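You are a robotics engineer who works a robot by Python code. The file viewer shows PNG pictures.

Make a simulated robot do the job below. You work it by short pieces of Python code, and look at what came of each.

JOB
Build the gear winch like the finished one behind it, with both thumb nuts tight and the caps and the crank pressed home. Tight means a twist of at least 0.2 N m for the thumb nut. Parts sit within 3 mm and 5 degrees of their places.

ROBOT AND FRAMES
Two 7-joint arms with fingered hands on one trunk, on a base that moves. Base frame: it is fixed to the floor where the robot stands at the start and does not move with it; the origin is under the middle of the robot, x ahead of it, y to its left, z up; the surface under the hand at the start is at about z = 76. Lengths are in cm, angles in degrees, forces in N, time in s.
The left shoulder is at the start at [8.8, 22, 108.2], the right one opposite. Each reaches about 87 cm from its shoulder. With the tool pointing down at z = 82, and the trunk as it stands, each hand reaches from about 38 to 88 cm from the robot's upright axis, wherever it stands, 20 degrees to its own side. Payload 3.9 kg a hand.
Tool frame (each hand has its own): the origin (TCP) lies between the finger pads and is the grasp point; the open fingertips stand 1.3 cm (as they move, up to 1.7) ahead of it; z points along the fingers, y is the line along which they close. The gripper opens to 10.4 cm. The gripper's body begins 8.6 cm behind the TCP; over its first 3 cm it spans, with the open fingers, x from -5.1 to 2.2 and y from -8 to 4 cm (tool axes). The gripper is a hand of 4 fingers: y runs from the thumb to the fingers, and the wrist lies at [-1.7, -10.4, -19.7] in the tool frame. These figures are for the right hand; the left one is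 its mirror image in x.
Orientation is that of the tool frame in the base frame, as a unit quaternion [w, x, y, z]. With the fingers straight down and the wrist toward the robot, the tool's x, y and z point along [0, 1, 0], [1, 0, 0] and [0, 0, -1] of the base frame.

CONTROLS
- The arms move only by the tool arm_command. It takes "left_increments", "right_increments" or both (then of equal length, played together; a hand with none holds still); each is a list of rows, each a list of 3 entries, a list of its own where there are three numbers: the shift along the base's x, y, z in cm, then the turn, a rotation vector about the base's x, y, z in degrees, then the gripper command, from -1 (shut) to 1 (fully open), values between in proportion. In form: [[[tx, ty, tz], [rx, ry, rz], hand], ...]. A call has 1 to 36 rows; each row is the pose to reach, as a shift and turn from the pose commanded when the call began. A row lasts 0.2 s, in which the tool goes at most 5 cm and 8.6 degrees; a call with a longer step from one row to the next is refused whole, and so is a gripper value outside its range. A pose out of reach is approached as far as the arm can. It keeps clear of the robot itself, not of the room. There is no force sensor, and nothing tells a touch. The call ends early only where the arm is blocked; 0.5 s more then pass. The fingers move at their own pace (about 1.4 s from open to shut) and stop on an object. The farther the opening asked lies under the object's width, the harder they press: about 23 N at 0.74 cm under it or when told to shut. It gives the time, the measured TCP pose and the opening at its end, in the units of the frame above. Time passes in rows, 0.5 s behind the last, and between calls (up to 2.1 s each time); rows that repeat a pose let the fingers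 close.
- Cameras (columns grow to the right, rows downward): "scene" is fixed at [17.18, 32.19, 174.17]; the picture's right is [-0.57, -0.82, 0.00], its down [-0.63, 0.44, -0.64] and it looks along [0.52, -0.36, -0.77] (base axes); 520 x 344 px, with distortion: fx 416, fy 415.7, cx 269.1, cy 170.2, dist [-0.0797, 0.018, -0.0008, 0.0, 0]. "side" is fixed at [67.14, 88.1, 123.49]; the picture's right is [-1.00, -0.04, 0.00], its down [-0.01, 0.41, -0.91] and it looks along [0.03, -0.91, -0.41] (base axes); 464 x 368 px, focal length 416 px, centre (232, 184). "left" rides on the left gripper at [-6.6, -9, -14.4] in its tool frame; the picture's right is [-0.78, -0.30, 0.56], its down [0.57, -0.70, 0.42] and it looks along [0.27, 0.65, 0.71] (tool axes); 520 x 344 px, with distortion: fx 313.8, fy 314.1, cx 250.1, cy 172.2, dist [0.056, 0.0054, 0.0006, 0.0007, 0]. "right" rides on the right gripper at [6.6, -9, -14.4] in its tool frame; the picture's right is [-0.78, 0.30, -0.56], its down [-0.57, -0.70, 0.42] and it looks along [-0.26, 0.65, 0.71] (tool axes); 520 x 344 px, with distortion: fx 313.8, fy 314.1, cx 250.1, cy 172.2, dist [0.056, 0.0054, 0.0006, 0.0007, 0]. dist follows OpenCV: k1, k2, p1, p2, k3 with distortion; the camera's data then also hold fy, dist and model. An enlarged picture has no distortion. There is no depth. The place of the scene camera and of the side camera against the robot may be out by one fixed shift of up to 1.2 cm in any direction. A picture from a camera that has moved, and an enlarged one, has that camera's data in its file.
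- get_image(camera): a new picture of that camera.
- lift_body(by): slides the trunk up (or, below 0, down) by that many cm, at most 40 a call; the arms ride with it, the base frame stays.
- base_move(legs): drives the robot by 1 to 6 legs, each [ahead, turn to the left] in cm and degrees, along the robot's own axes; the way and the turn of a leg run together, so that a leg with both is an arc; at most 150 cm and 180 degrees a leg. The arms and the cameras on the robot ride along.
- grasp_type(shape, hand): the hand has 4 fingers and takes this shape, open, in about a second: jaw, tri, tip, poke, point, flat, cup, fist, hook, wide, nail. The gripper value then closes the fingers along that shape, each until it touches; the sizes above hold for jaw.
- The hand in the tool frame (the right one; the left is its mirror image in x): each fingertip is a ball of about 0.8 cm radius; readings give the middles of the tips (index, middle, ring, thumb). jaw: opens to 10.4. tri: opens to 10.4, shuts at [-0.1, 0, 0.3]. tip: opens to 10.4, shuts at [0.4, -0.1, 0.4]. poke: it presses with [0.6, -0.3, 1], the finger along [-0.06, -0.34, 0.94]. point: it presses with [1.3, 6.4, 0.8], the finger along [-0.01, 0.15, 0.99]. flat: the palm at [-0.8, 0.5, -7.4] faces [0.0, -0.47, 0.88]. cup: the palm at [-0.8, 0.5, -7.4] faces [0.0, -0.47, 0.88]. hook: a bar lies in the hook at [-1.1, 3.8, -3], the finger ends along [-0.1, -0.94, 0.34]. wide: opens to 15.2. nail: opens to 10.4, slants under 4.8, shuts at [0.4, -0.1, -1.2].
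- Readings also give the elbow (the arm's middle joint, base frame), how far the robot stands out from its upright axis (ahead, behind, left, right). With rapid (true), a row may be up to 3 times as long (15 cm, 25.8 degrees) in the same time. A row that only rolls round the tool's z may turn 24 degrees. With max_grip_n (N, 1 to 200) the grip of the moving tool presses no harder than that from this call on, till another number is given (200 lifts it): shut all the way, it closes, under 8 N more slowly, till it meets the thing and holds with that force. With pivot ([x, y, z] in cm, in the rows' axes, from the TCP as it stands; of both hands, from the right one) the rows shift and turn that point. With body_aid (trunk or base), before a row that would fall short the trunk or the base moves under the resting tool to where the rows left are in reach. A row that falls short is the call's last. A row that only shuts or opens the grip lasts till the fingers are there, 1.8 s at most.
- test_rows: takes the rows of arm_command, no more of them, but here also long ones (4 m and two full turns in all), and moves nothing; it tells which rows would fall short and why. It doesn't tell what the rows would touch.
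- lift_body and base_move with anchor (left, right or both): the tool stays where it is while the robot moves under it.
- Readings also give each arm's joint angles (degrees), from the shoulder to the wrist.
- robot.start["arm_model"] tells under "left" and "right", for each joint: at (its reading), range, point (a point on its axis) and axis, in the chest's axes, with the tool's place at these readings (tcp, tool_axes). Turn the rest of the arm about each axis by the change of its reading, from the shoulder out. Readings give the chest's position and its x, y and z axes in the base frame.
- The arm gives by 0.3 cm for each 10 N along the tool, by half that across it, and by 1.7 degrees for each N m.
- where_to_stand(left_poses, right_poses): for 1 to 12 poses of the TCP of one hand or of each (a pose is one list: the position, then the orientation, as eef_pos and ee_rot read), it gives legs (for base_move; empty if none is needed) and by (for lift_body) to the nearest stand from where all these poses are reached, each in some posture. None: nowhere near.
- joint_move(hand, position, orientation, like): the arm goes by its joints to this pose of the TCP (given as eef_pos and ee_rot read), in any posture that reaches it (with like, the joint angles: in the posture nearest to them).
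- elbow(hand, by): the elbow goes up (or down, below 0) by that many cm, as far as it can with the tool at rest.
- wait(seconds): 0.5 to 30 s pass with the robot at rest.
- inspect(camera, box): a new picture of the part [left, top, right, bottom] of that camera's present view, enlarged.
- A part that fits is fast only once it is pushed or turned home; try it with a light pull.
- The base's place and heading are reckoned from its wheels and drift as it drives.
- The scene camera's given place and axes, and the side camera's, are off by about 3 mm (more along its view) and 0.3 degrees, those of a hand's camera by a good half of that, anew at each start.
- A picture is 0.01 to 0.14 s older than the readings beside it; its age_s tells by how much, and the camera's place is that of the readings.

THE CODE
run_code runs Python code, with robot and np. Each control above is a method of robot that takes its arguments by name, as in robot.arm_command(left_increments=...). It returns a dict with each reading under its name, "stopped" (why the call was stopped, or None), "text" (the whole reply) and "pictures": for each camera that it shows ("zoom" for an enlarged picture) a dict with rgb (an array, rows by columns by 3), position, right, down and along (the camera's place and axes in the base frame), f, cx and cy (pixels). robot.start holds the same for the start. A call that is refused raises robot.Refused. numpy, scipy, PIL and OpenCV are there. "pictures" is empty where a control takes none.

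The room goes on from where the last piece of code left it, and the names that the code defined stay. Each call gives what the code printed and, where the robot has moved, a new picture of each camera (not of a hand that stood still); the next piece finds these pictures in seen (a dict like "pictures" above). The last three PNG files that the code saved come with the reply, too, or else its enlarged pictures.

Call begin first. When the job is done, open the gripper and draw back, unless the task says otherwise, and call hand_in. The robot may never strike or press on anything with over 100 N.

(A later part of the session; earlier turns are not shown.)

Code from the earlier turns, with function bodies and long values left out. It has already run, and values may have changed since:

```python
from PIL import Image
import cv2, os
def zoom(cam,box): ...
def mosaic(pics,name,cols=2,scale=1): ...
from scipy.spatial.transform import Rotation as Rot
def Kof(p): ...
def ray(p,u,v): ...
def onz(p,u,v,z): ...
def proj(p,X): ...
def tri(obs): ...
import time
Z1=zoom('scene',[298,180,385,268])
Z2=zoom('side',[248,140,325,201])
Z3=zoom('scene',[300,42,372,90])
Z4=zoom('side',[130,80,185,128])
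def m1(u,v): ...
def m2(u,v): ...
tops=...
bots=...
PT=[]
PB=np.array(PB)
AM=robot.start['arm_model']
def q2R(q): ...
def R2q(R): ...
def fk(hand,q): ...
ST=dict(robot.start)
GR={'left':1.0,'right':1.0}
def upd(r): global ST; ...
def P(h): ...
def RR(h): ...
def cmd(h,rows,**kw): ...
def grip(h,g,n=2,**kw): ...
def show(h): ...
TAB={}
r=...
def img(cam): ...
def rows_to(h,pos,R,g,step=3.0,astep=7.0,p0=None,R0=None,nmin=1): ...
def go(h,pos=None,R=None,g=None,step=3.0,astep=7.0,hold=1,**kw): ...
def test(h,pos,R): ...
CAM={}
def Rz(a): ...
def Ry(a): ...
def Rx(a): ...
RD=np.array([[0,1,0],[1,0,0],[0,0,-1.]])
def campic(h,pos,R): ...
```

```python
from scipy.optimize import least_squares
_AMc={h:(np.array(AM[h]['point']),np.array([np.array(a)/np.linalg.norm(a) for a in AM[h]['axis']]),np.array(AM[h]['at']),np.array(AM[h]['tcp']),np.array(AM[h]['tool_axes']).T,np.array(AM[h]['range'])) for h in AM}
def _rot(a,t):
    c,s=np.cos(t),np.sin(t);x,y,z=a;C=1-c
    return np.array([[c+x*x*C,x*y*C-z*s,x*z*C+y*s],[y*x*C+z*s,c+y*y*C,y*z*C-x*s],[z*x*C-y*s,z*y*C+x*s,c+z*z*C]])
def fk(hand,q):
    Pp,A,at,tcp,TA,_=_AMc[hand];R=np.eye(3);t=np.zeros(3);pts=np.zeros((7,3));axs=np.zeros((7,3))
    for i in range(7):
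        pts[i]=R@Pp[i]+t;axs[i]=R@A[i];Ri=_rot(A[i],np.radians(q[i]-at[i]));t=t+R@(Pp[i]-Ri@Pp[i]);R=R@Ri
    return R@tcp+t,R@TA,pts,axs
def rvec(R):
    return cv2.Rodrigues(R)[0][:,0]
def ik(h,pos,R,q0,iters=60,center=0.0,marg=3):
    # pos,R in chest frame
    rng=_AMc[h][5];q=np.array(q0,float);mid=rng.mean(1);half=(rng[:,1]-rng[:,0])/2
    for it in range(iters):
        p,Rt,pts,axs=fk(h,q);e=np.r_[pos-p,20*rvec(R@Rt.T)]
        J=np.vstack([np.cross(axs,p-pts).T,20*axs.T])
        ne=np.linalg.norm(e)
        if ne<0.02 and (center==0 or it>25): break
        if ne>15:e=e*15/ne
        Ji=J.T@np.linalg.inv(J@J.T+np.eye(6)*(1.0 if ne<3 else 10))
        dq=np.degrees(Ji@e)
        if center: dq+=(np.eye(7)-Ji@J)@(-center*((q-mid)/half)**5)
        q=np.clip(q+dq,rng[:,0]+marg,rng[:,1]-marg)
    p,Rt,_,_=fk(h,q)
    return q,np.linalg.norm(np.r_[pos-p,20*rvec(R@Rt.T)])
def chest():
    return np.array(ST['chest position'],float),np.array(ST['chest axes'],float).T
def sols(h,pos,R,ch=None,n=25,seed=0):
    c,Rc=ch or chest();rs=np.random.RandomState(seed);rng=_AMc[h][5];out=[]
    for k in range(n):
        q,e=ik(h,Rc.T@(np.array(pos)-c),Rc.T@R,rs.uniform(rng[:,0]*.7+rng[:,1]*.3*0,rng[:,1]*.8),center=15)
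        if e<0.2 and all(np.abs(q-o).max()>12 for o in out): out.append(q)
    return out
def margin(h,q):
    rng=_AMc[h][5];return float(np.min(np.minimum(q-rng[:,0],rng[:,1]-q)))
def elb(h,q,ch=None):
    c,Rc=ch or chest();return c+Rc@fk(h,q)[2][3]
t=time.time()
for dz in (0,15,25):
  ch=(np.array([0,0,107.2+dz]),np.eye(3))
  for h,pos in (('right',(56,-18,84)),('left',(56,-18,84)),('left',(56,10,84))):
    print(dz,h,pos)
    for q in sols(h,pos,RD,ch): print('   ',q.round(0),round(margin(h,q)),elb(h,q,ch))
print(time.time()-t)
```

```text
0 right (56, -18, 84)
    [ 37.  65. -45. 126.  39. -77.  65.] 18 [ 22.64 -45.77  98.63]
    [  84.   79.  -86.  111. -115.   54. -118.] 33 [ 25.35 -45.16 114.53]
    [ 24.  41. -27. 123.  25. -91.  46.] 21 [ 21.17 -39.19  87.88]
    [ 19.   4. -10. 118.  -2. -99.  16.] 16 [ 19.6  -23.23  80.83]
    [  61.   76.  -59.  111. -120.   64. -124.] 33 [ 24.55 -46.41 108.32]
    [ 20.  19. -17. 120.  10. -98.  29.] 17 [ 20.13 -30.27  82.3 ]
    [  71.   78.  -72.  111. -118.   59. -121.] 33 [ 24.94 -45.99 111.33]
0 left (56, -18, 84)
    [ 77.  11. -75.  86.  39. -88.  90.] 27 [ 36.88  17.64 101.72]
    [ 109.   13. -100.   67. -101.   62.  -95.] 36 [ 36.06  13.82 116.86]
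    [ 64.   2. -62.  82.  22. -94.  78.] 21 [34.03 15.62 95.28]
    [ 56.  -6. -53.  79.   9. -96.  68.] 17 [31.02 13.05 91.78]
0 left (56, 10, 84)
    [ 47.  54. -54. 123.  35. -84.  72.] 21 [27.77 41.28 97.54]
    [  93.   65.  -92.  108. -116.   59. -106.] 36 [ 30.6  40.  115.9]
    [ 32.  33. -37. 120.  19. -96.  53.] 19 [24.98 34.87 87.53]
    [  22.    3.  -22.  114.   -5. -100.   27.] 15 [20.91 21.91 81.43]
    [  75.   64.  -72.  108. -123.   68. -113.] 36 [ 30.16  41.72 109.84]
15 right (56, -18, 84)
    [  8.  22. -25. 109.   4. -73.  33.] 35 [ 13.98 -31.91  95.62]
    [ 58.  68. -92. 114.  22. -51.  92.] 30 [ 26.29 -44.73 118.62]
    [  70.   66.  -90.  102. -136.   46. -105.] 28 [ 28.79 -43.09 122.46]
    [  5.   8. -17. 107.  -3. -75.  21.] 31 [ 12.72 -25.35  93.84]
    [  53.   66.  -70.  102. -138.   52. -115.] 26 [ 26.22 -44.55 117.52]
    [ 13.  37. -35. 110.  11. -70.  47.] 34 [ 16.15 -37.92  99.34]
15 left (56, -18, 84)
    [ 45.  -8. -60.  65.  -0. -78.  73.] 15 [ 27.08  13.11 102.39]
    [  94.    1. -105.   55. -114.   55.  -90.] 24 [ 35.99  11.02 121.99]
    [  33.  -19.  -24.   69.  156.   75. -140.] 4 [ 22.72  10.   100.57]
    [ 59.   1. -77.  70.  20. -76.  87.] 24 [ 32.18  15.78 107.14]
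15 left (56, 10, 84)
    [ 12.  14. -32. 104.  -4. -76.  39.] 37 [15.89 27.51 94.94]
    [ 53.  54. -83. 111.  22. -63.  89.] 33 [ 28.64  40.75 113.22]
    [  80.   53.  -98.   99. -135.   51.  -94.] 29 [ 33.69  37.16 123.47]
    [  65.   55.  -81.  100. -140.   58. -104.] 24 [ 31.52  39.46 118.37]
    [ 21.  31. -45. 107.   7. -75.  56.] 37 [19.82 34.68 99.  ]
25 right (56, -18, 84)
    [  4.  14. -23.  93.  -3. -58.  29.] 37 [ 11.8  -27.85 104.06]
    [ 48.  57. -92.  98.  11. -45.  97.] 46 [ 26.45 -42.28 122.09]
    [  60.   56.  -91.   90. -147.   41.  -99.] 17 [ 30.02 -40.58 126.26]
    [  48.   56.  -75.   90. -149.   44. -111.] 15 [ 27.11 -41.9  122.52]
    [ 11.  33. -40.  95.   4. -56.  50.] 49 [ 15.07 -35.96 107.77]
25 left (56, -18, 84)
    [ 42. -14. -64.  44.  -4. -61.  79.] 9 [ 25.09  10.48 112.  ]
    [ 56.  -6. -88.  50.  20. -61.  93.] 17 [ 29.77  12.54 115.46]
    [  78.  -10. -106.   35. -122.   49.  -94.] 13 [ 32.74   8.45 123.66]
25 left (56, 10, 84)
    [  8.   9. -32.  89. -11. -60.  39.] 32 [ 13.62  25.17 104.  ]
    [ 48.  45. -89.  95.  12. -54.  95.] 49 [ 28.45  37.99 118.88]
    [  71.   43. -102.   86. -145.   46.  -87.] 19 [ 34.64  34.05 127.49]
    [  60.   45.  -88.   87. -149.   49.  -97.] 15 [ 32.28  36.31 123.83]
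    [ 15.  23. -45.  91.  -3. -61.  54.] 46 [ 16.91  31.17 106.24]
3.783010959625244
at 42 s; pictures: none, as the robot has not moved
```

```python
r=upd(robot.lift_body(by=22));print(r['text'])
R=RD;pos=(52,-40,118)
for q in sols('right',pos,R): print('   ',q.round(0),round(margin('right',q)),elb('right',q))
for yaw,pit,pos in [(10,-35,(66,-58,98)),(10,-40,(66,-58,98)),(15,-35,(64,-62,98)),(20,-45,(62,-62,98))]:
    R=Rz(yaw)@Ry(pit)@RD;c=campic('right',pos,R)
    print(c['position'],proj(c,[[95.9,-40.3,90],[99,-59,90],[83.7,-32,103],[70,-35,77]]).round(0).tolist())
    for q in sols('right',pos,R): print('   ',q.round(0),round(margin('right',q)),elb('right',q))
```

```text
clock: 45.4
left_eef_pos: [60.61, 16.26, 123.93]
left_ee_rot: [0.0, 0.707, 0.707, 0.0]
left_opening: 10.38
left_shape: jaw
left_fingertips: [[-1.21, 5.93, 0.29], [1.06, 5.94, 0.47], [3.43, 6.0, -0.04], [0.01, -6.0, 0.17]]
left_joint angles: [58.9, 54.2, -32.1, 113.8, 54.5, -98.3, 54.3]
left_elbow: [30.69, 40.5, 125.08]
right_eef_pos: [54.25, -27.03, 134.03]
right_ee_rot: [0.0, 0.707, 0.707, 0.0]
right_opening: 0.0
right_shape: nail
right_fingertips: [[0.65, 0.16, -1.39], [-1.13, -0.21, -5.7], [-3.02, -0.42, -6.33], [-0.17, -0.3, -1.51]]
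right_joint angles: [68.5, 85.0, -28.8, 96.7, -95.5, 91.3, -151.9]
right_elbow: [21.32, -47.56, 136.28]
trunk travel left (down, up): [-74.5, 19.5]
robot x, y, heading: [0.14, 0.1, 0.0]
stands out: [68.4, 23.5, 48.2, 54.5]
chest position: [0.17, -0.01, 129.12]
chest axes: [[1.0, 0.0, -0.0005], [0.0, 1.0, 0.0001], [0.0005, -0.0001, 1.0]]
    [-19.  97.  26. 122.  81. -61.  35.] 22 [  7.8  -51.01 133.45]
    [105. -15. 109. 126. 123.  92.  89.] 8 [ 34.54  -7.48 133.11]
    [  0.  80.  16. 123.  71. -77.  31.] 21 [ 10.05 -50.92 124.83]
    [102. -14.  96. 107. -60. -93. -70.] 9 [ 35.04  -8.38 132.61]
    [  70.  -11.   62.  111.  -35. -112.  -52.] 3 [ 34.61 -13.17 119.59]
    [  -7.   95.   18.  101.  -90.   63. -168.] 4 [  9.09 -51.12 132.31]
    [ 13.  56.  16. 123.  56. -97.  22.] 18 [ 15.14 -46.47 114.9 ]
    [120. -10. 122. 126. 115.  80.  84.] 13 [ 33.13  -7.58 140.36]
[ 49.56 -54.39 104.78] [[132.0, 117.0], [234.0, 189.0], [79.0, -39.0], [-206.0, 233.0]]
    [ 24.  71. -49.  53.  19.  29.  60.] 51 [ 17.5  -48.08 119.9 ]
    [ 50.  80. -96.  62.  66.  34.  36.] 51 [ 20.82 -48.37 126.9 ]
    [ 22.  37.  30.  62.  76. -52. -60.] 60 [ 20.16 -39.98 109.74]
    [ 43.  22.  69.  58.  39. -71. -75.] 44 [ 28.81 -33.19 111.95]
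    [  62.   75. -106.   41. -133.  -41. -114.] 31 [ 24.22 -46.66 128.2 ]
    [ 17.  48.  14.  62.  94. -42. -59.] 60 [ 17.58 -43.67 112.14]
    [ 19.  59. -23.  44. -20.  34.  79.] 42 [ 17.64 -45.97 115.54]
    [ 19.  54.  -9.  41. -39.  38.  85.] 39 [ 18.27 -44.63 113.85]
    [ 35.  25.  55.  60.  52. -66. -69.] 48 [ 25.78 -34.92 110.02]
    [ 70.  31. 144.  54. 160.  76.  58.] 3 [ 34.36 -33.48 121.92]
    [ 36.  78. -73.  60.  48.  30.  45.] 58 [ 18.85 -48.74 123.95]
    [ 16.  56.   2.  61. 110. -35. -62.] 54 [ 16.7  -45.96 114.92]
    [ 29.  75. -62.  57.  36.  28.  51.] 55 [ 18.07 -48.59 122.14]
[ 49.04 -54.48 103.4 ] [[120.0, 133.0], [223.0, 203.0], [71.0, -20.0], [-253.0, 256.0]]
    [ 20.  65. -38.  51.  14.  31.  58.] 49 [ 17.01 -47.19 117.39]
    [ 48.  78. -96.  62.  72.  39.  31.] 51 [ 20.85 -48.25 126.05]
    [ 22.  35.  34.  61.  81. -52. -67.] 58 [ 20.09 -39.42 109.2 ]
    [ 40.  22.  68.  58.  47. -70. -78.] 45 [ 27.71 -33.56 110.99]
    [  56.   75.  -99.   39. -130.  -44. -119.] 34 [ 23.53 -46.91 126.61]
    [ 31.  75. -67.  59.  50.  33.  39.] 57 [ 18.33 -48.57 122.42]
    [ 18.  50.  -4.  40. -36.  40.  78.] 38 [ 18.29 -43.68 112.57]
    [ 17.  44.  21.  61.  96. -43. -67.] 59 [ 17.8  -42.46 110.85]
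    [ 32.  26.  54.  60.  60. -64. -72.] 49 [ 24.62 -35.38 109.33]
    [ 22.  69. -48.  54.  28.  31.  51.] 52 [ 17.2  -47.88 119.12]
[ 47.31 -59.84 104.78] [[136.0, 111.0], [231.0, 182.0], [87.0, -36.0], [-164.0, 185.0]]
    [ 32.  65. -59.  29.  14.  49.  67.] 27 [ 20.94 -46.08 118.72]
    [ 45.  72. -98.  40.  52.  49.  54.] 38 [ 21.93 -47.12 123.11]
    [ 29.  45.  34.  43.  83. -62. -75.] 41 [ 22.52 -42.49 114.26]
    [ 44.  37.  70.  38.  44. -74. -84.] 36 [ 27.67 -39.45 116.22]
    [  56.   64. -112.   14. -133.  -59. -103.] 12 [ 26.34 -44.26 123.2 ]
    [ 26.  50.  22.  42.  98. -57. -75.] 40 [ 21.06 -44.09 115.22]
    [ 31.  59. -40.  22.  -7.  52.  72.] 20 [ 21.75 -44.86 117.18]
    [ 36.  39.  51.  41.  64. -69. -78.] 39 [ 25.03 -40.6  114.39]
    [ 58.  42. 144.  32. 158.  76.  64.] 3 [ 29.24 -39.66 119.08]
    [ 36.  69. -75.  35.  32.  48.  61.] 33 [ 20.93 -46.87 120.65]
[ 44.3  -61.62 101.97] [[136.0, 156.0], [226.0, 221.0], [102.0, 31.0], [-148.0, 220.0]]
    [  41.   62. -103.   22.   63.   68.   53.] 20 [ 22.71 -44.78 118.13]
    [ 36.  49.  47.  23.  86. -73. -95.] 21 [ 23.79 -43.82 117.69]
at 45 s; pictures: scene, right, left, side
```

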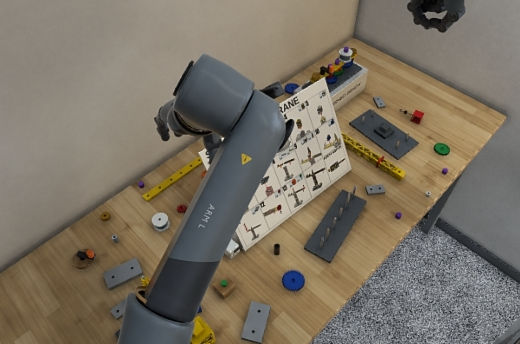

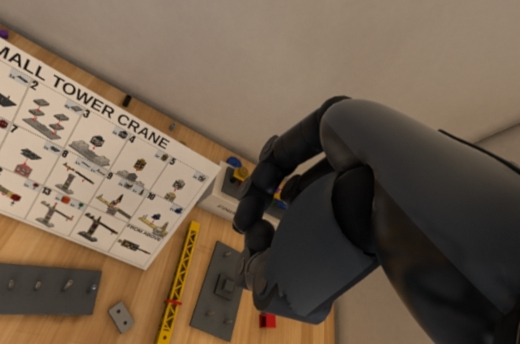

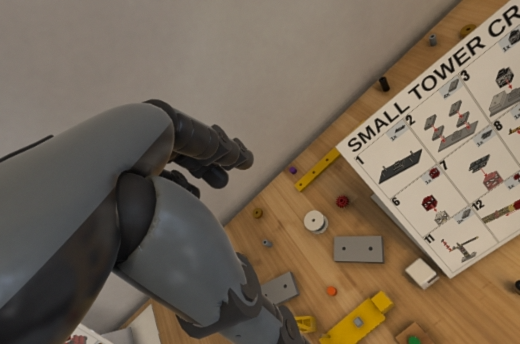

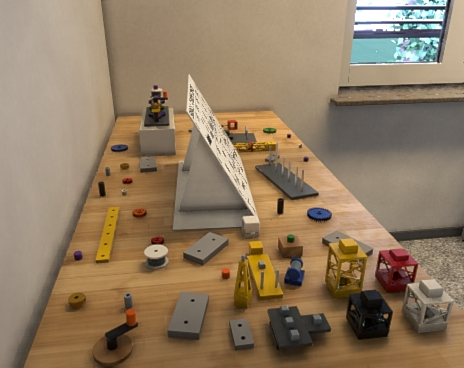

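```python
START_SIDE=img('side');START_SCENE=img('scene')
def jm(h,pos,R,like=None):
    kw={} if like is None else dict(like=[float(x) for x in like])
    r=upd(robot.joint_move(hand=h,position=[float(x) for x in pos],orientation=R2q(R),**kw));return r
R=Rz(10)@Ry(-20)@RD;pos=(58,-52,112)
S=sols('right',pos,R)
for q in S: print('   ',q.round(0),round(margin('right',q)),elb('right',q))
q,e=ik('right',np.array(pos)-chest()[0],R,[20,50,10,90,70,-60,-20]);print(q,e)
r=jm('right',pos,R,q);show('right')
r=go('right',(66,-58,98),Rz(10)@Ry(-38)@RD);show('right')
p=img('right');print(proj(p,[[95.9,-40.3,90],[99,-59,90]]))
```

```text
[-21.  99.  12. 100. 106. -23. -10.] 44 [  7.79 -51.01 133.41]
    [ 64. 111. -95.  95.   5.  17.  94.] 36 [  9.72 -49.93 138.16]
    [ 99.  16. 128. 101. 140.  90.  64.] 19 [ 38.08 -22.46 134.46]
    [  5.  50.  25. 102.  65. -66. -15.] 42 [ 12.15 -45.26 111.95]
    [  70.    7.   83.   92.   -9. -101.  -72.] 14 [ 36.51 -22.82 120.82]
    [ -38.  140.   -5.   80. -135.  -29.  -93.] 7 [ 17.69 -42.43 146.74]
    [ 15.  36.  33. 101.  53. -80. -22.] 35 [ 17.19 -40.02 108.2 ]
    [ 27.  24.  42. 100.  40. -90. -32.] 25 [ 22.85 -34.44 107.47]
    [ 24. 111. -56.  94.   8.  17.  93.] 36 [  9.69 -49.9  138.14]
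    [-11.  90.   1.  81. -51.  31. 134.] 38 [  8.09 -51.34 128.73]
    [  49.   10.   62.   97.   15. -101.  -52.] 14 [ 31.36 -26.72 112.18]
    [ -5.  69.  18. 102.  79. -49.  -8.] 42 [  8.2  -49.7  119.48]
    [-12.  82.  14. 102.  89. -37.  -6.] 42 [  7.16 -51.14 125.52]
[  2.48  54.79  23.01 101.87  68.34 -62.09 -12.66] 0.0004242643029681396
right pos [ 58.02 -52.03 112.08] q [0.114, 0.633, 0.754, 0.134] open 0.0 J [2.3, 55.0, 22.7, 101.8, 68.3, -61.3, -12.5] elb [10.68, -46.71, 113.55]
right pos [ 66.15 -58.07  97.92] q [0.206, 0.608, 0.725, 0.249] open 0.0 J [19.3, 42.0, 23.1, 59.9, 89.4, -46.0, -63.9] elb [18.96, -41.82, 110.84]
[[126.01 125.4 ]
 [228.94 196.42]]
at 53 s; pictures: scene, right, side
```

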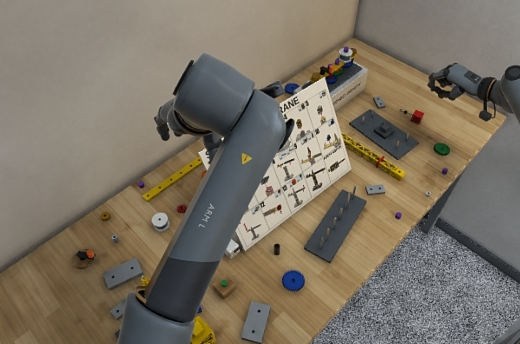

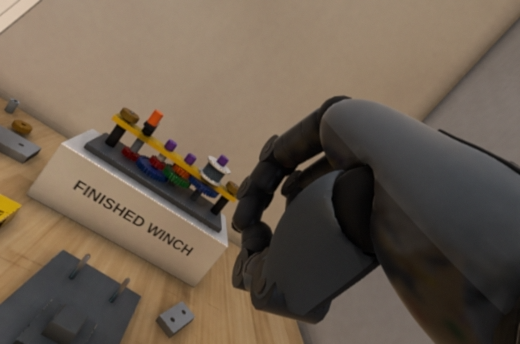

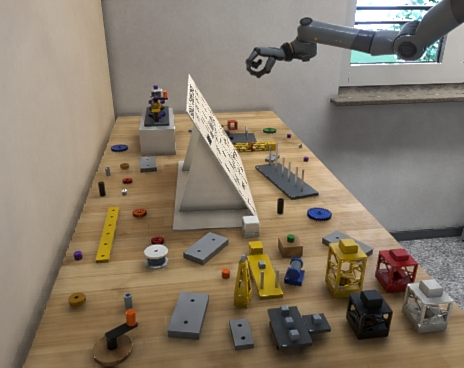

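```python
def curpic(cam):
    if cam in('left','right'): return campic(cam,P(cam),RR(cam))
    return {'scene':START_SCENE,'side':START_SIDE}[cam]
def zoomat(cam,X,w=87,ref=None):
    p=ref or curpic(cam);u,v=proj(p,X);W,H=(464,368) if cam=='side' else (520,344);h=w*H/W
    l=min(max(u-w/2,0),W-w);t=min(max(v-h/2,0),H-h)
    return zoom(cam,[round(l),round(t),round(l+w),round(t+h)])
def virt(p,X,f,W,H,up=(0,0,1)):
    a=np.array(X,float)-p['position'];a/=np.linalg.norm(a);r=np.cross(a,up);r/=np.linalg.norm(r);d=np.cross(a,r)
    return dict(position=np.array(p['position']),right=r,down=d,along=a,f=f,cx=W/2,cy=H/2,W=W,H=H)
def warp(pics,v):
    out=np.zeros((v['H'],v['W'],3),np.uint8)
    for p in pics:
        Hm=Kof(p)@np.array([p['right'],p['down'],p['along']])@np.array([v['right'],v['down'],v['along']]).T@np.linalg.inv(Kof(v))
        w=cv2.warpPerspective(p['rgb'],Hm,(v['W'],v['H']),flags=cv2.INTER_CUBIC|cv2.WARP_INVERSE_MAP)
        m=cv2.warpPerspective(np.full(p['rgb'].shape[:2],255,np.uint8),Hm,(v['W'],v['H']),flags=cv2.INTER_NEAREST|cv2.WARP_INVERSE_MAP)
        m=cv2.erode(m,np.ones((7,7),np.uint8))>0
        out[m]=w[m]
    v=dict(v);v['rgb']=out;return v
def save(p,name): Image.fromarray(p['rgb'] if isinstance(p,dict) else p).save(name)
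R=Rz(10)@Ry(-45)@RD
print(test('right',(69,-59,91),R))
r=go('right',(69,-59,91),R);show('right')
A=np.array([95.9,-40.3,90]);B=np.array([99.3,-59,90])
zs=[zoomat('right',A+(B-A)*t+[0,0,dz],87) for t in(0.1,0.37,0.63,0.9) for dz in (3,-1)]
REF1=warp(zs,virt(zs[0],(A+B)/2+[0,0,1],2600,1500,800));save(REF1,'a.png')
```

```text
right hand would fall short: row 1 (row 1: the arm is stretched; short by 2.3 cm and 2.0 degrees; the last pose is in reach with the trunk moved by -5.0 cm; with body_aid the robot looks for a place from which the rows are in reach)
right fingertips at the last pose, as now bent (base frame): [[68.1, -58.3, 92.1], [65.1, -60.7, 94.5], [64.7, -62.7, 94.8], [67.7, -59.2, 91.6]]
  go err right [-0.92  0.21  2.17] 2.0
right pos [ 68.08 -58.79  93.17] q [0.236, 0.599, 0.712, 0.28] open 0.0 J [39.9, 43.2, 39.3, 19.1, 90.8, -54.6, -98.8] elb [26.03, -41.41, 116.62]
at 62 s; pictures: scene, right, side, a.png
```

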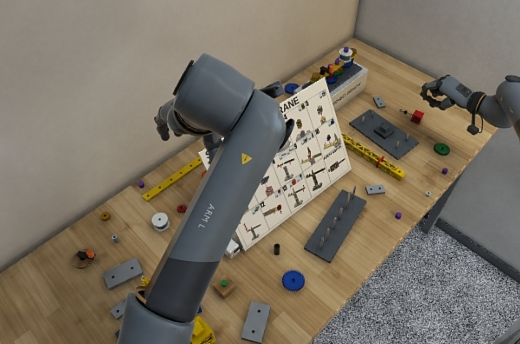

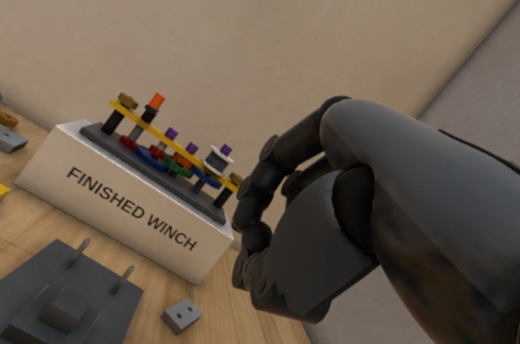

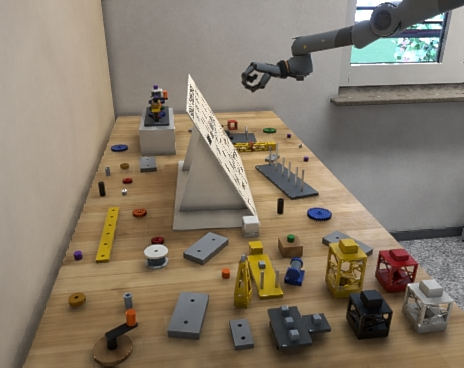

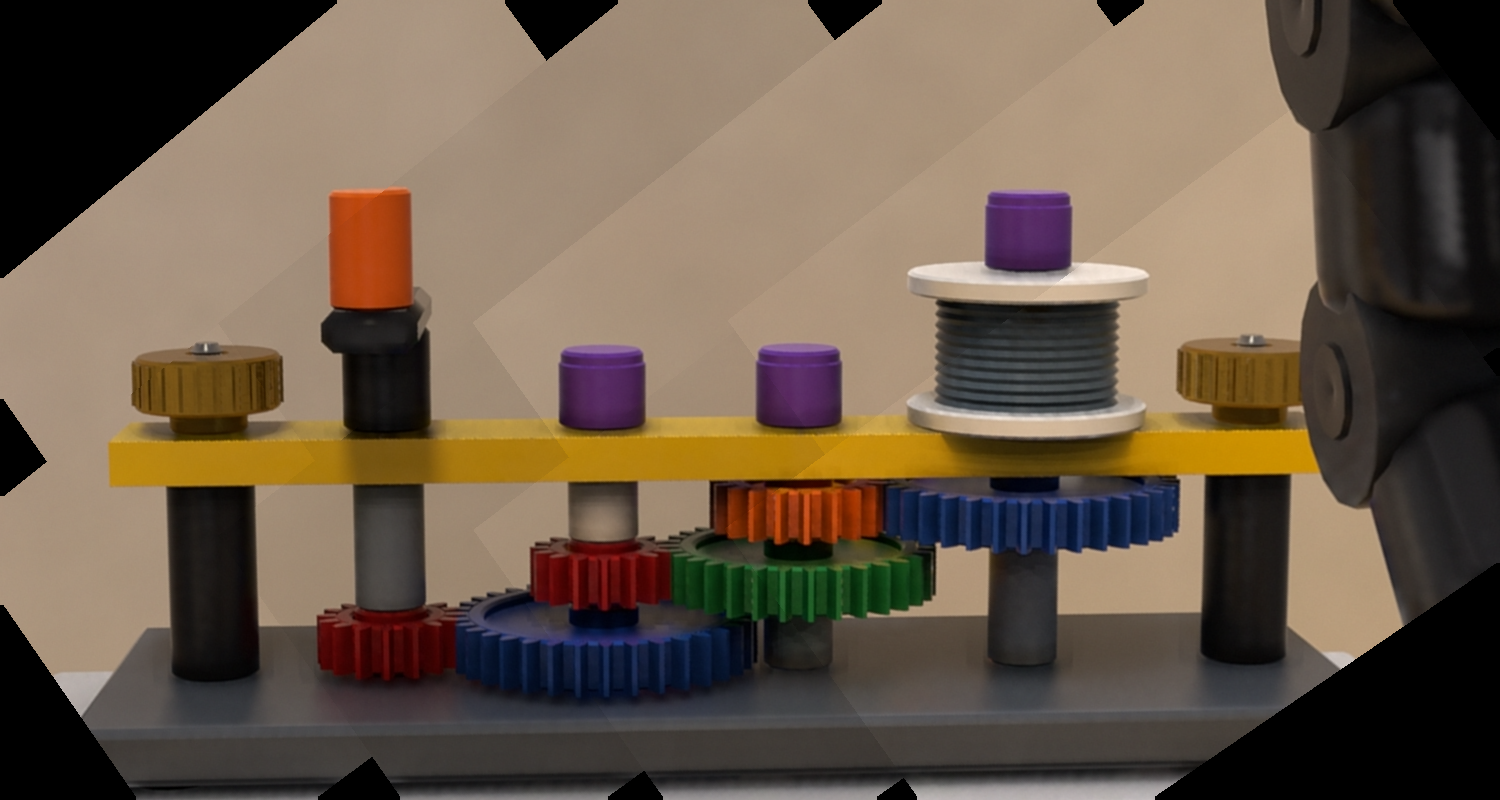

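```python
save(REF1,'ref1.png')
r=go('right',(58,-55,104),Rz(10)@Ry(-15)@RD);show('right')
def track(h,pos,R,n=12,q0=None,ch=None,p0=None,R0=None):
    c,Rc=ch or chest();q=np.array(ST[h+'_joint angles'] if q0 is None else q0,float);p0=P(h) if p0 is None else p0;R0=RR(h) if R0 is None else R0
    rv=Rot.from_matrix(R@R0.T).as_rotvec();worst=0
    for k in range(1,n+1):
        q,e=ik(h,Rc.T@(p0+(np.array(pos)-p0)*k/n-c),Rc.T@Rot.from_rotvec(rv*k/n).as_matrix()@R0,q,iters=30,center=5);worst=max(worst,e)
    return q.round(0),round(worst,2)
for yaw,pos in [(110,(30,-50,100)),(120,(25,-50,100)),(100,(25,-45,100)),(90,(20,-50,100))]:
    R=Rz(yaw)@RD;c=campic('right',pos,R)
    print(yaw,c['position'],proj(c,[[0,0,76],[25,0,20],[35,0,76],[0,0,110]]).round(0).tolist(),track('right',pos,R));print(test('right',pos,R)[:300])
```

```text
go err right [-0.11  0.33 -0.32] 0.3
right pos [ 57.89 -54.67 103.68] q [0.084, 0.635, 0.761, 0.101] open 0.0 J [8.7, 43.0, 24.8, 91.2, 60.1, -68.1, -25.7] elb [13.64, -42.57, 109.72]
110 [ 27.01 -60.52 114.48] [[225.0, 22.0], [190.0, 202.0], [324.0, 148.0], [352.0, -183.0]] (array([ -34.,   81.,   25.,  103.,  118.,  -98., -110.]), np.float64(0.0))
every row is in reach
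right fingertips at the last pose, as now bent (base frame): [[29.2, -50.0, 101.4], [31.1, -50.0, 105.5], [33.0, -49.6, 106.2], [30.2, -50.4, 101.5]]
120 [ 23.88 -60.88 114.48] [[274.0, 69.0], [213.0, 234.0], [359.0, 201.0], [419.0, -90.0]] (array([ -44.,   76.,   34.,  110.,  114., -103., -118.]), np.float64(0.0))
every row is in reach
right fingertips at the last pose, as now bent (base frame): [[24.2, -50.2, 101.4], [26.1, -49.8, 105.5], [27.9, -49.1, 106.2], [25.3, -50.4, 101.5]]
100 [ 20.23 -54.84 114.48] [[186.0, 18.0], [173.0, 205.0], [309.0, 144.0], [310.0, -230.0]] (array([-45.,  63.,  39., 121., 112., -98., -95.]), np.float64(0.0))
every row is in reach
right fingertips at the last pose, as now bent (base frame): [[24.2, -44.9, 101.4], [26.1, -45.2, 105.5], [28.0, -45.2, 106.2], [25.1, -45.5, 101.5]]
90 [ 13.59 -58.86 114.48] [[176.0, 3.0], [174.0, 188.0], [306.0, 116.0], [291.0, -259.0]] (array([ -50.,   54.,   48.,  117.,  109., -103.,  -97.]), np.float64(0.0))
every row is in reach
right fingertips at the last pose, as now bent (base frame): [[19.3, -49.8, 101.4], [21.1, -50.4, 105.5], [23.0, -50.7, 106.2], [20.1, -50.5, 101.5]]
at 68 s; pictures: scene, right, side, ref1.png
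```

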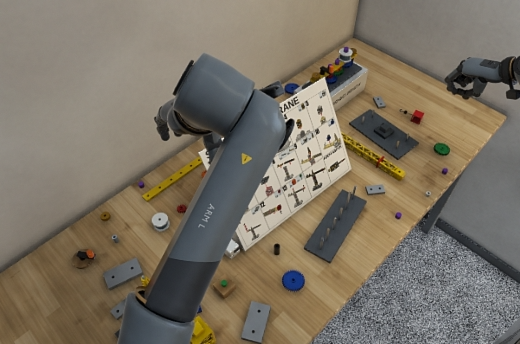

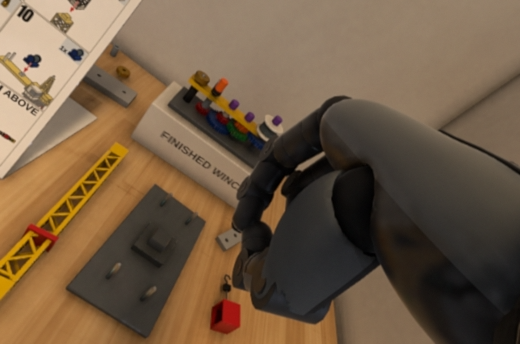

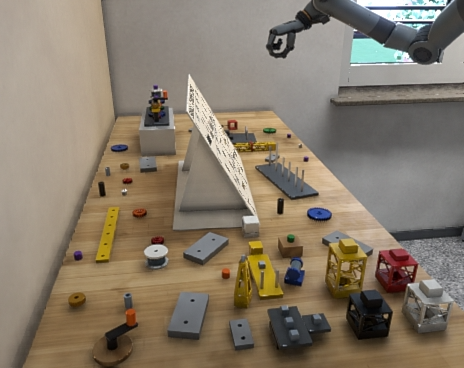

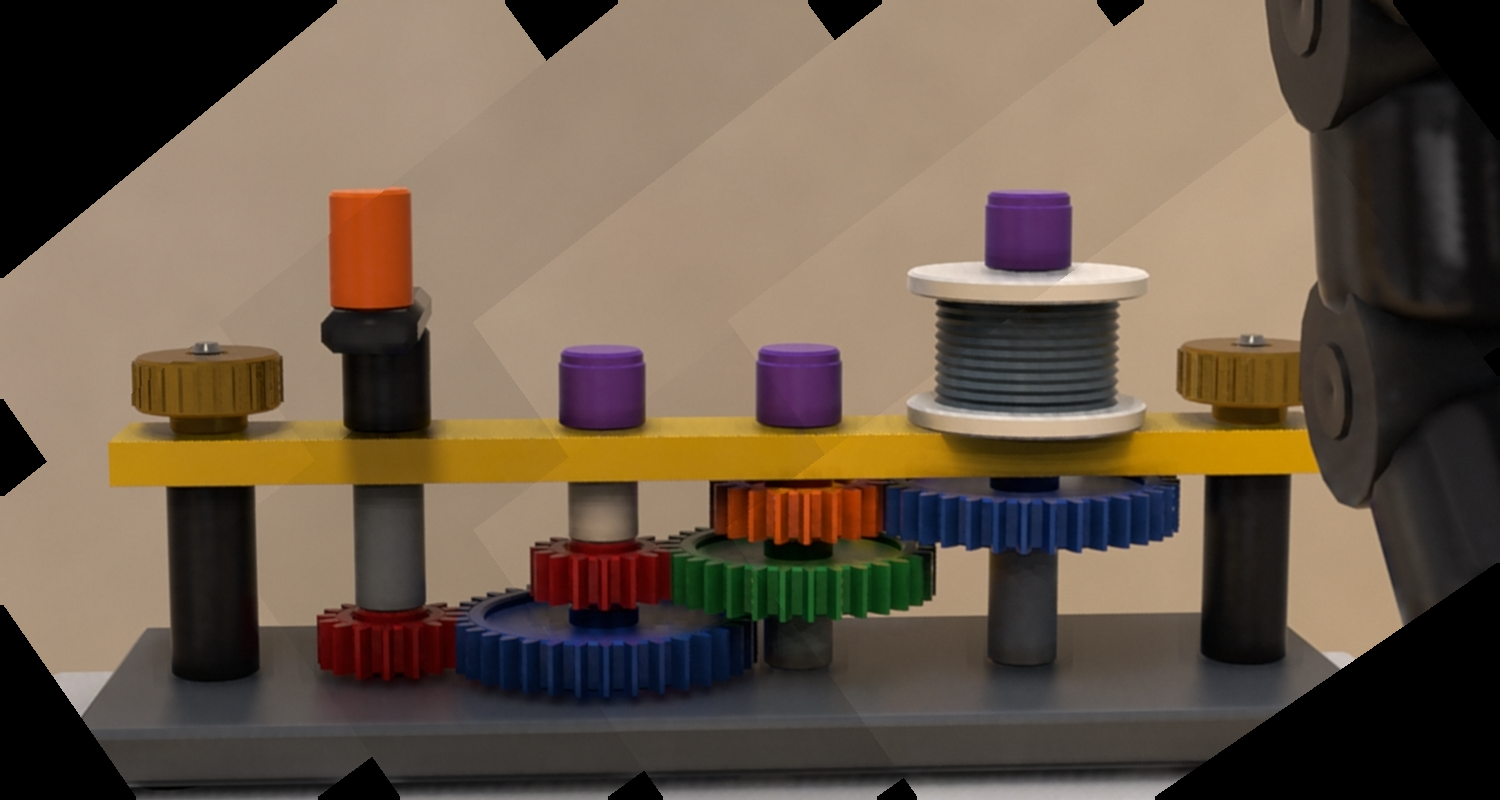

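```python
r=upd(robot.grasp_type(shape='fist',hand='right'))
r=go('right',(25,-52,102),Rz(100)@RD);show('right')
p=img('right')
def undist(p):
    q=dict(p);q['rgb']=cv2.undistort(p['rgb'],Kof(p),np.array(p['dist']));q['dist']=None;return q
def draw(p,pts,col=(255,0,0),r=3,lab=None):
    im=p['rgb'].copy()
    for i,X in enumerate(pts):
        u,v=proj(p,X)
        if abs(u)<5000 and abs(v)<5000:
            cv2.circle(im,(int(round(u*16)),int(round(v*16))),int(r*16),col,1,cv2.LINE_AA,4)
            if lab: cv2.putText(im,str(lab[i]),(int(u)+4,int(v)-4),0,0.35,col,1,cv2.LINE_AA)
    q=dict(p);q['rgb']=im;return q
V=warp([undist(p)],virt(p,(15,0,55),520,1000,900));
V=draw(V,[(x,0,z) for x in (0,10,20,30,40) for z in (0,30,76)],lab=[f'{x},{z}' for x in (0,10,20,30,40) for z in (0,30,76)]);save(V,'a.png')
```

```text
right pos [ 24.98 -52.18 102.21] q [0.002, -0.088, 0.996, -0.002] open 0.0 J [-42.5, 67.6, 42.0, 107.6, 113.9, -104.7, -103.1] elb [-4.09, -49.04, 123.47]
at 75 s; pictures: scene, right, side, a.png
```

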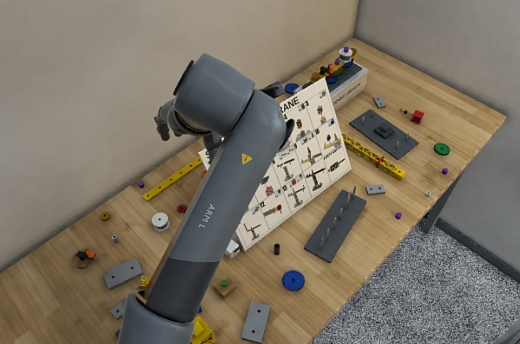

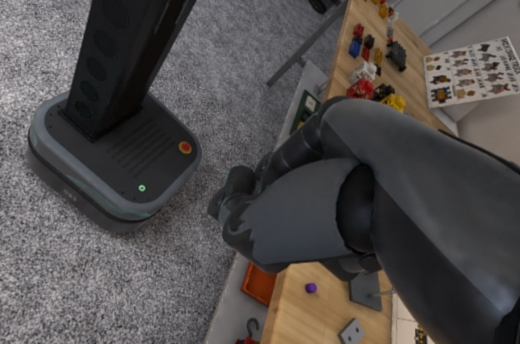

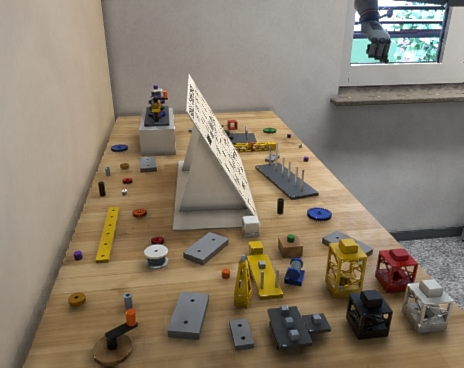

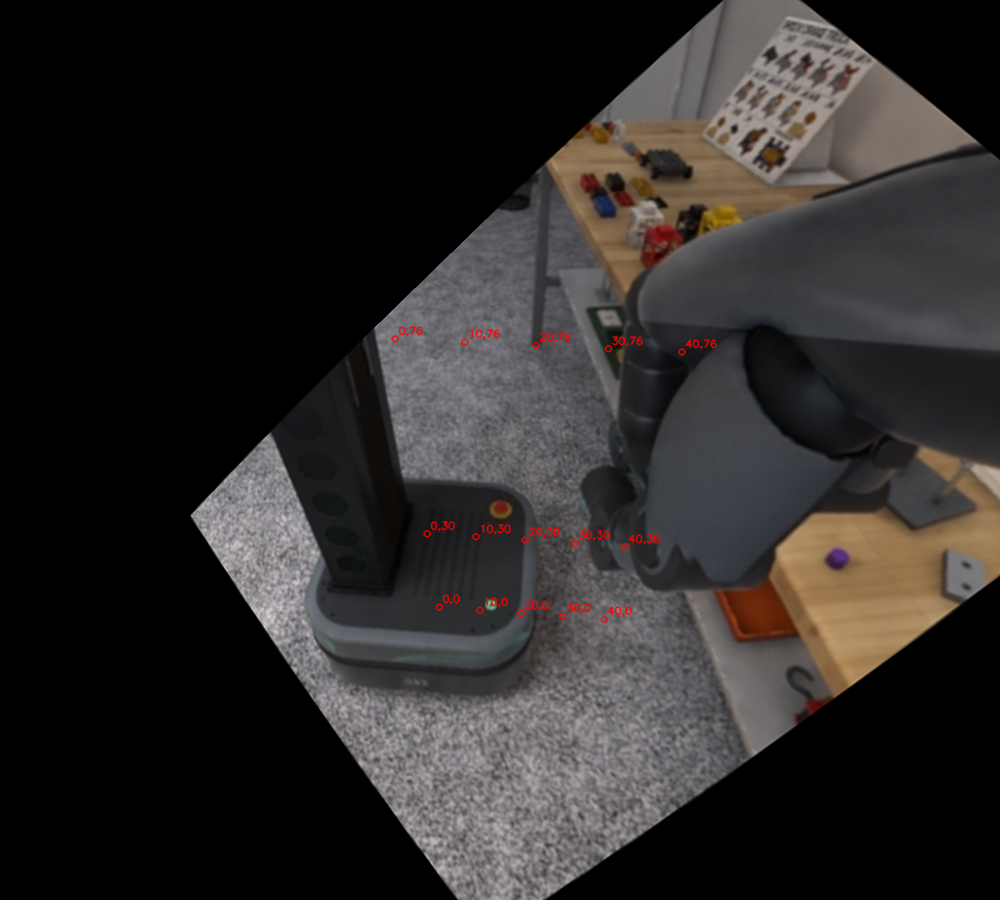

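```python
V1=V
leg=onz(V1,537,343,0);print('leg',leg)
for z in (20,25,30,35,40): print(z,proj(V1,[leg[0],leg[1],z]))
nT=np.array([0.983,0.187,0])
for z in (20,25,30,35):
    print(z,[round(float(onz(V1,u,v,z)@nT),1) for u,v in((560,272),(610,395),(690,600),(750,755))])
print('table edge',[round(float(onz(V1,u,v,76.5)@nT),1) for u,v in((548,160),(620,290),(780,555),(840,690))])
r=go('right',(22,-52,80),Rz(95)@Ry(-15)@RD);show('right')
p=img('right');V2=warp([undist(p)],virt(p,(25,0,45),520,1000,900));save(V2,'a.png')
```

```text
leg [ 20.42 117.95   0.  ]
20 [539.66 297.46]
25 [540.38 285.04]
30 [541.14 272.15]
35 [541.92 258.77]
40 [542.73 244.87]
20 [53.7, 53.4, 52.5, 52.1]
25 [51.3, 51.1, 50.2, 49.8]
30 [49.0, 48.7, 47.9, 47.5]
35 [46.6, 46.4, 45.6, 45.2]
table edge [35.6, 35.3, 36.3, 34.9]
right pos [ 22.03 -51.86  79.98] q [-0.009, -0.043, 0.99, 0.133] open 0.0 J [-17.8, 55.4, 7.9, 69.0, 104.5, -101.1, -127.4] elb [1.98, -46.34, 113.51]
at 77 s; pictures: scene, right, side, a.png
```

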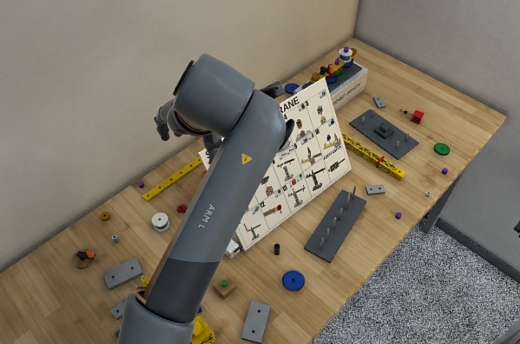

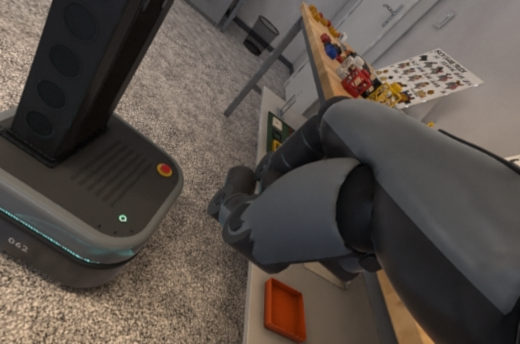

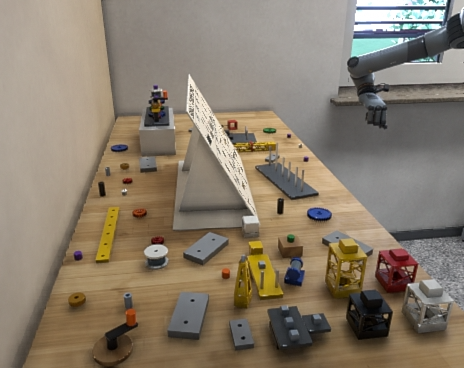

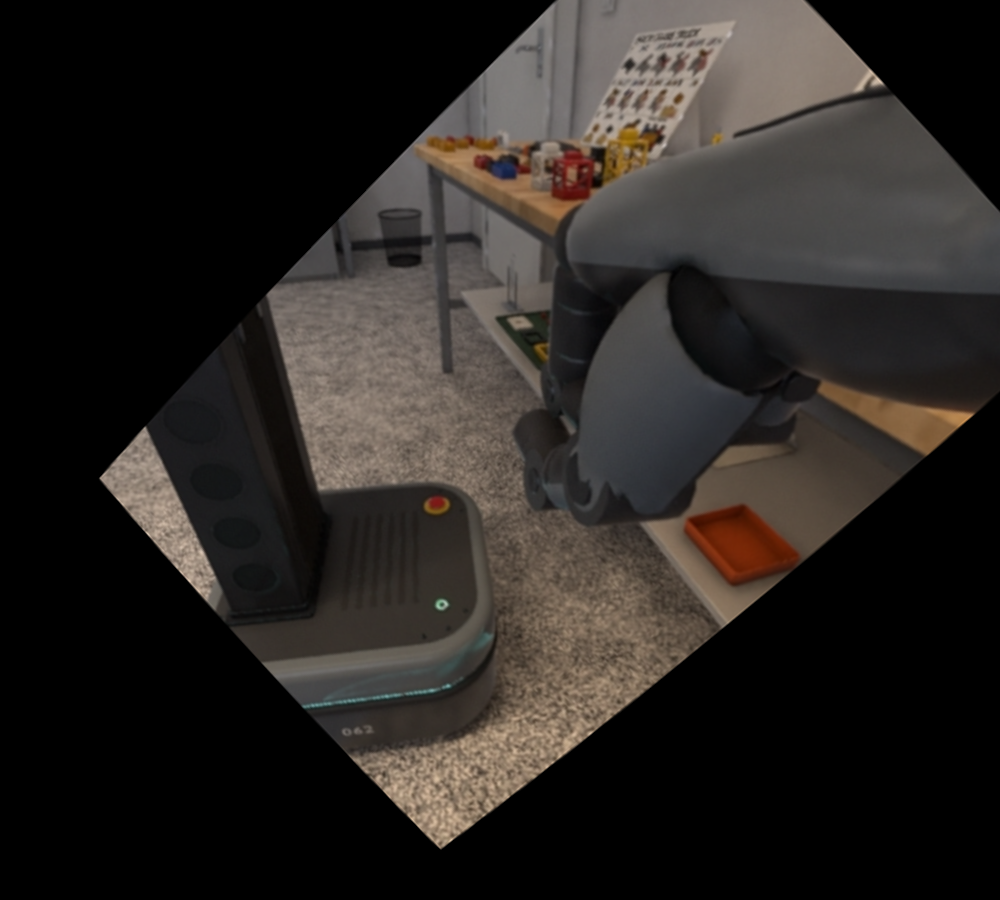

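```python
print('shelf corner',tri([(V1,560,270),(V2,463,291)]))
print('estop',tri([(V1,501,509),(V2,436,504)]));print('led',tri([(V1,491,604),(V2,441,604)]))
print('tray',tri([(V1,738,639),(V2,732,582)]))
for z in (22,25,28,31):
    print(z,[round(float(onz(V1,u,v,z)@nT),1) for u,v in((560,272),(690,600),(750,755))],[round(float(onz(V2,u,v,z)@nT),1) for u,v in((463,291),(650,530),(725,622))])
for z in (20,22,24): print('front',onz(V2,492,580,z),onz(V1,536,560,z))
r=go('right',(25,-52,102),Rz(95)@RD)
r=go('right',(50,-42,108),Rz(0)@RD);show('right');print(r['stands out'])
```

```text
shelf corner (array([ 27.3 , 119.53,  30.31]), [0.09, 0.09])
estop (array([14.22, 11.1 , 25.52]), [0.1, 0.1])
led (array([ 14.18, -11.9 ,  24.9 ]), [0.04, 0.04])
tray (array([ 57.45, -18.19,  30.7 ]), [0.05, 0.05])
22 [52.7, 51.6, 51.2] [55.4, 53.6, 53.7]
25 [51.3, 50.2, 49.8] [53.2, 51.4, 51.6]
28 [49.9, 48.8, 48.4] [51.0, 49.3, 49.4]
31 [48.5, 47.5, 47.1] [48.8, 47.1, 47.3]
front [23.06 -4.01 20.  ] [22.7   2.01 20.  ]
front [22.87 -5.71 22.  ] [22.64  0.68 22.  ]
front [22.69 -7.41 24.  ] [22.59 -0.65 24.  ]
  go err right [-0.12  0.29 -0.01] 0.3
  go err right [ 0.13 -0.43  0.01] 0.4
right pos [ 50.13 -42.43 108.01] q [0.001, 0.705, 0.71, 0.0] open 0.0 J [-35.1, 96.7, 22.9, 123.0, 69.4, -44.3, 37.1] elb [5.77, -51.1, 133.25]
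[68.3, 23.5, 48.2, 57.9]
at 83 s; pictures: scene, right, side
```

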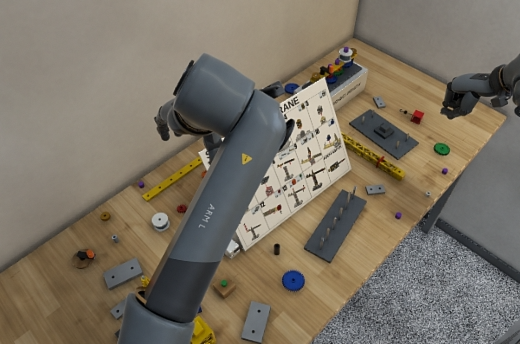

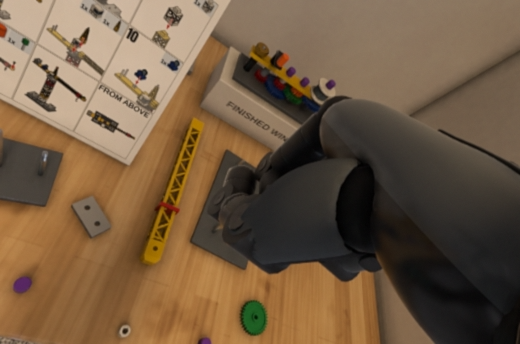

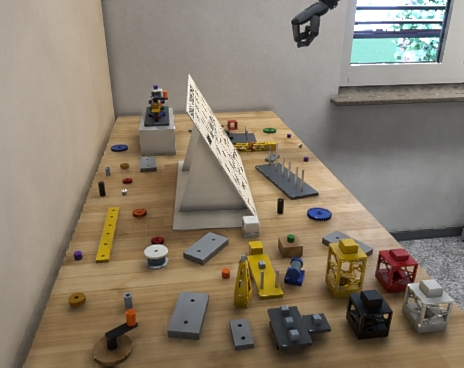

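```python
r=upd(robot.grasp_type(shape='tri',hand='right'));GR['right']=1
RW=Rz(22.7)@RD
PT=np.array(PT)
def upz(cam,X,w=87,f=None,W=700,H=600,up=(0,0,1)):
    z=zoomat(cam,X,w);return warp([z],virt(z,X,f or z['f'],W,H,up))
r=go('right',(52,-28,100),RW);show('right')
SV=[]
for pos in [(56,-31,92),(48,-24,92),(52,-20,96)]:
    go('right',pos,RW,hold=2);show('right');p=img('right');SV.append(p)
mosaic([draw(p,list(PT)+list(PB)) for p in SV],'a.png',cols=2,scale=1.4)
```

```text
right pos [ 51.84 -28.1   99.92] q [-0.001, 0.559, 0.829, -0.001] open 10.23 J [-63.2, 131.3, 29.4, 118.8, 38.7, -11.3, 72.6] elb [18.15, -45.62, 141.69]
  go err right [-2.98  2.28  6.19] 0.0
right pos [ 53.02 -28.72  98.19] q [0.0, 0.554, 0.833, 0.0] open 10.23 J [-67.2, 135.9, 27.3, 109.2, 8.3, -2.6, 103.2] elb [20.16, -44.63, 140.67]
  go err right [ 4.82 -4.68  6.13] 0.0
right pos [ 52.82 -28.68  98.13] q [0.0, 0.554, 0.833, 0.0] open 10.23 J [-67.2, 135.8, 27.3, 109.4, 8.2, -2.8, 103.2] elb [19.76, -44.6, 140.92]
  go err right [ 0.14 -1.77  0.56] 0.1
right pos [ 52.14 -21.77  96.56] q [0.001, 0.554, 0.832, 0.0] open 10.23 J [-67.0, 146.4, 27.5, 109.8, -10.5, -8.3, 131.1] elb [24.1, -41.04, 142.0]
at 88 s; pictures: scene, right, side, a.png
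```

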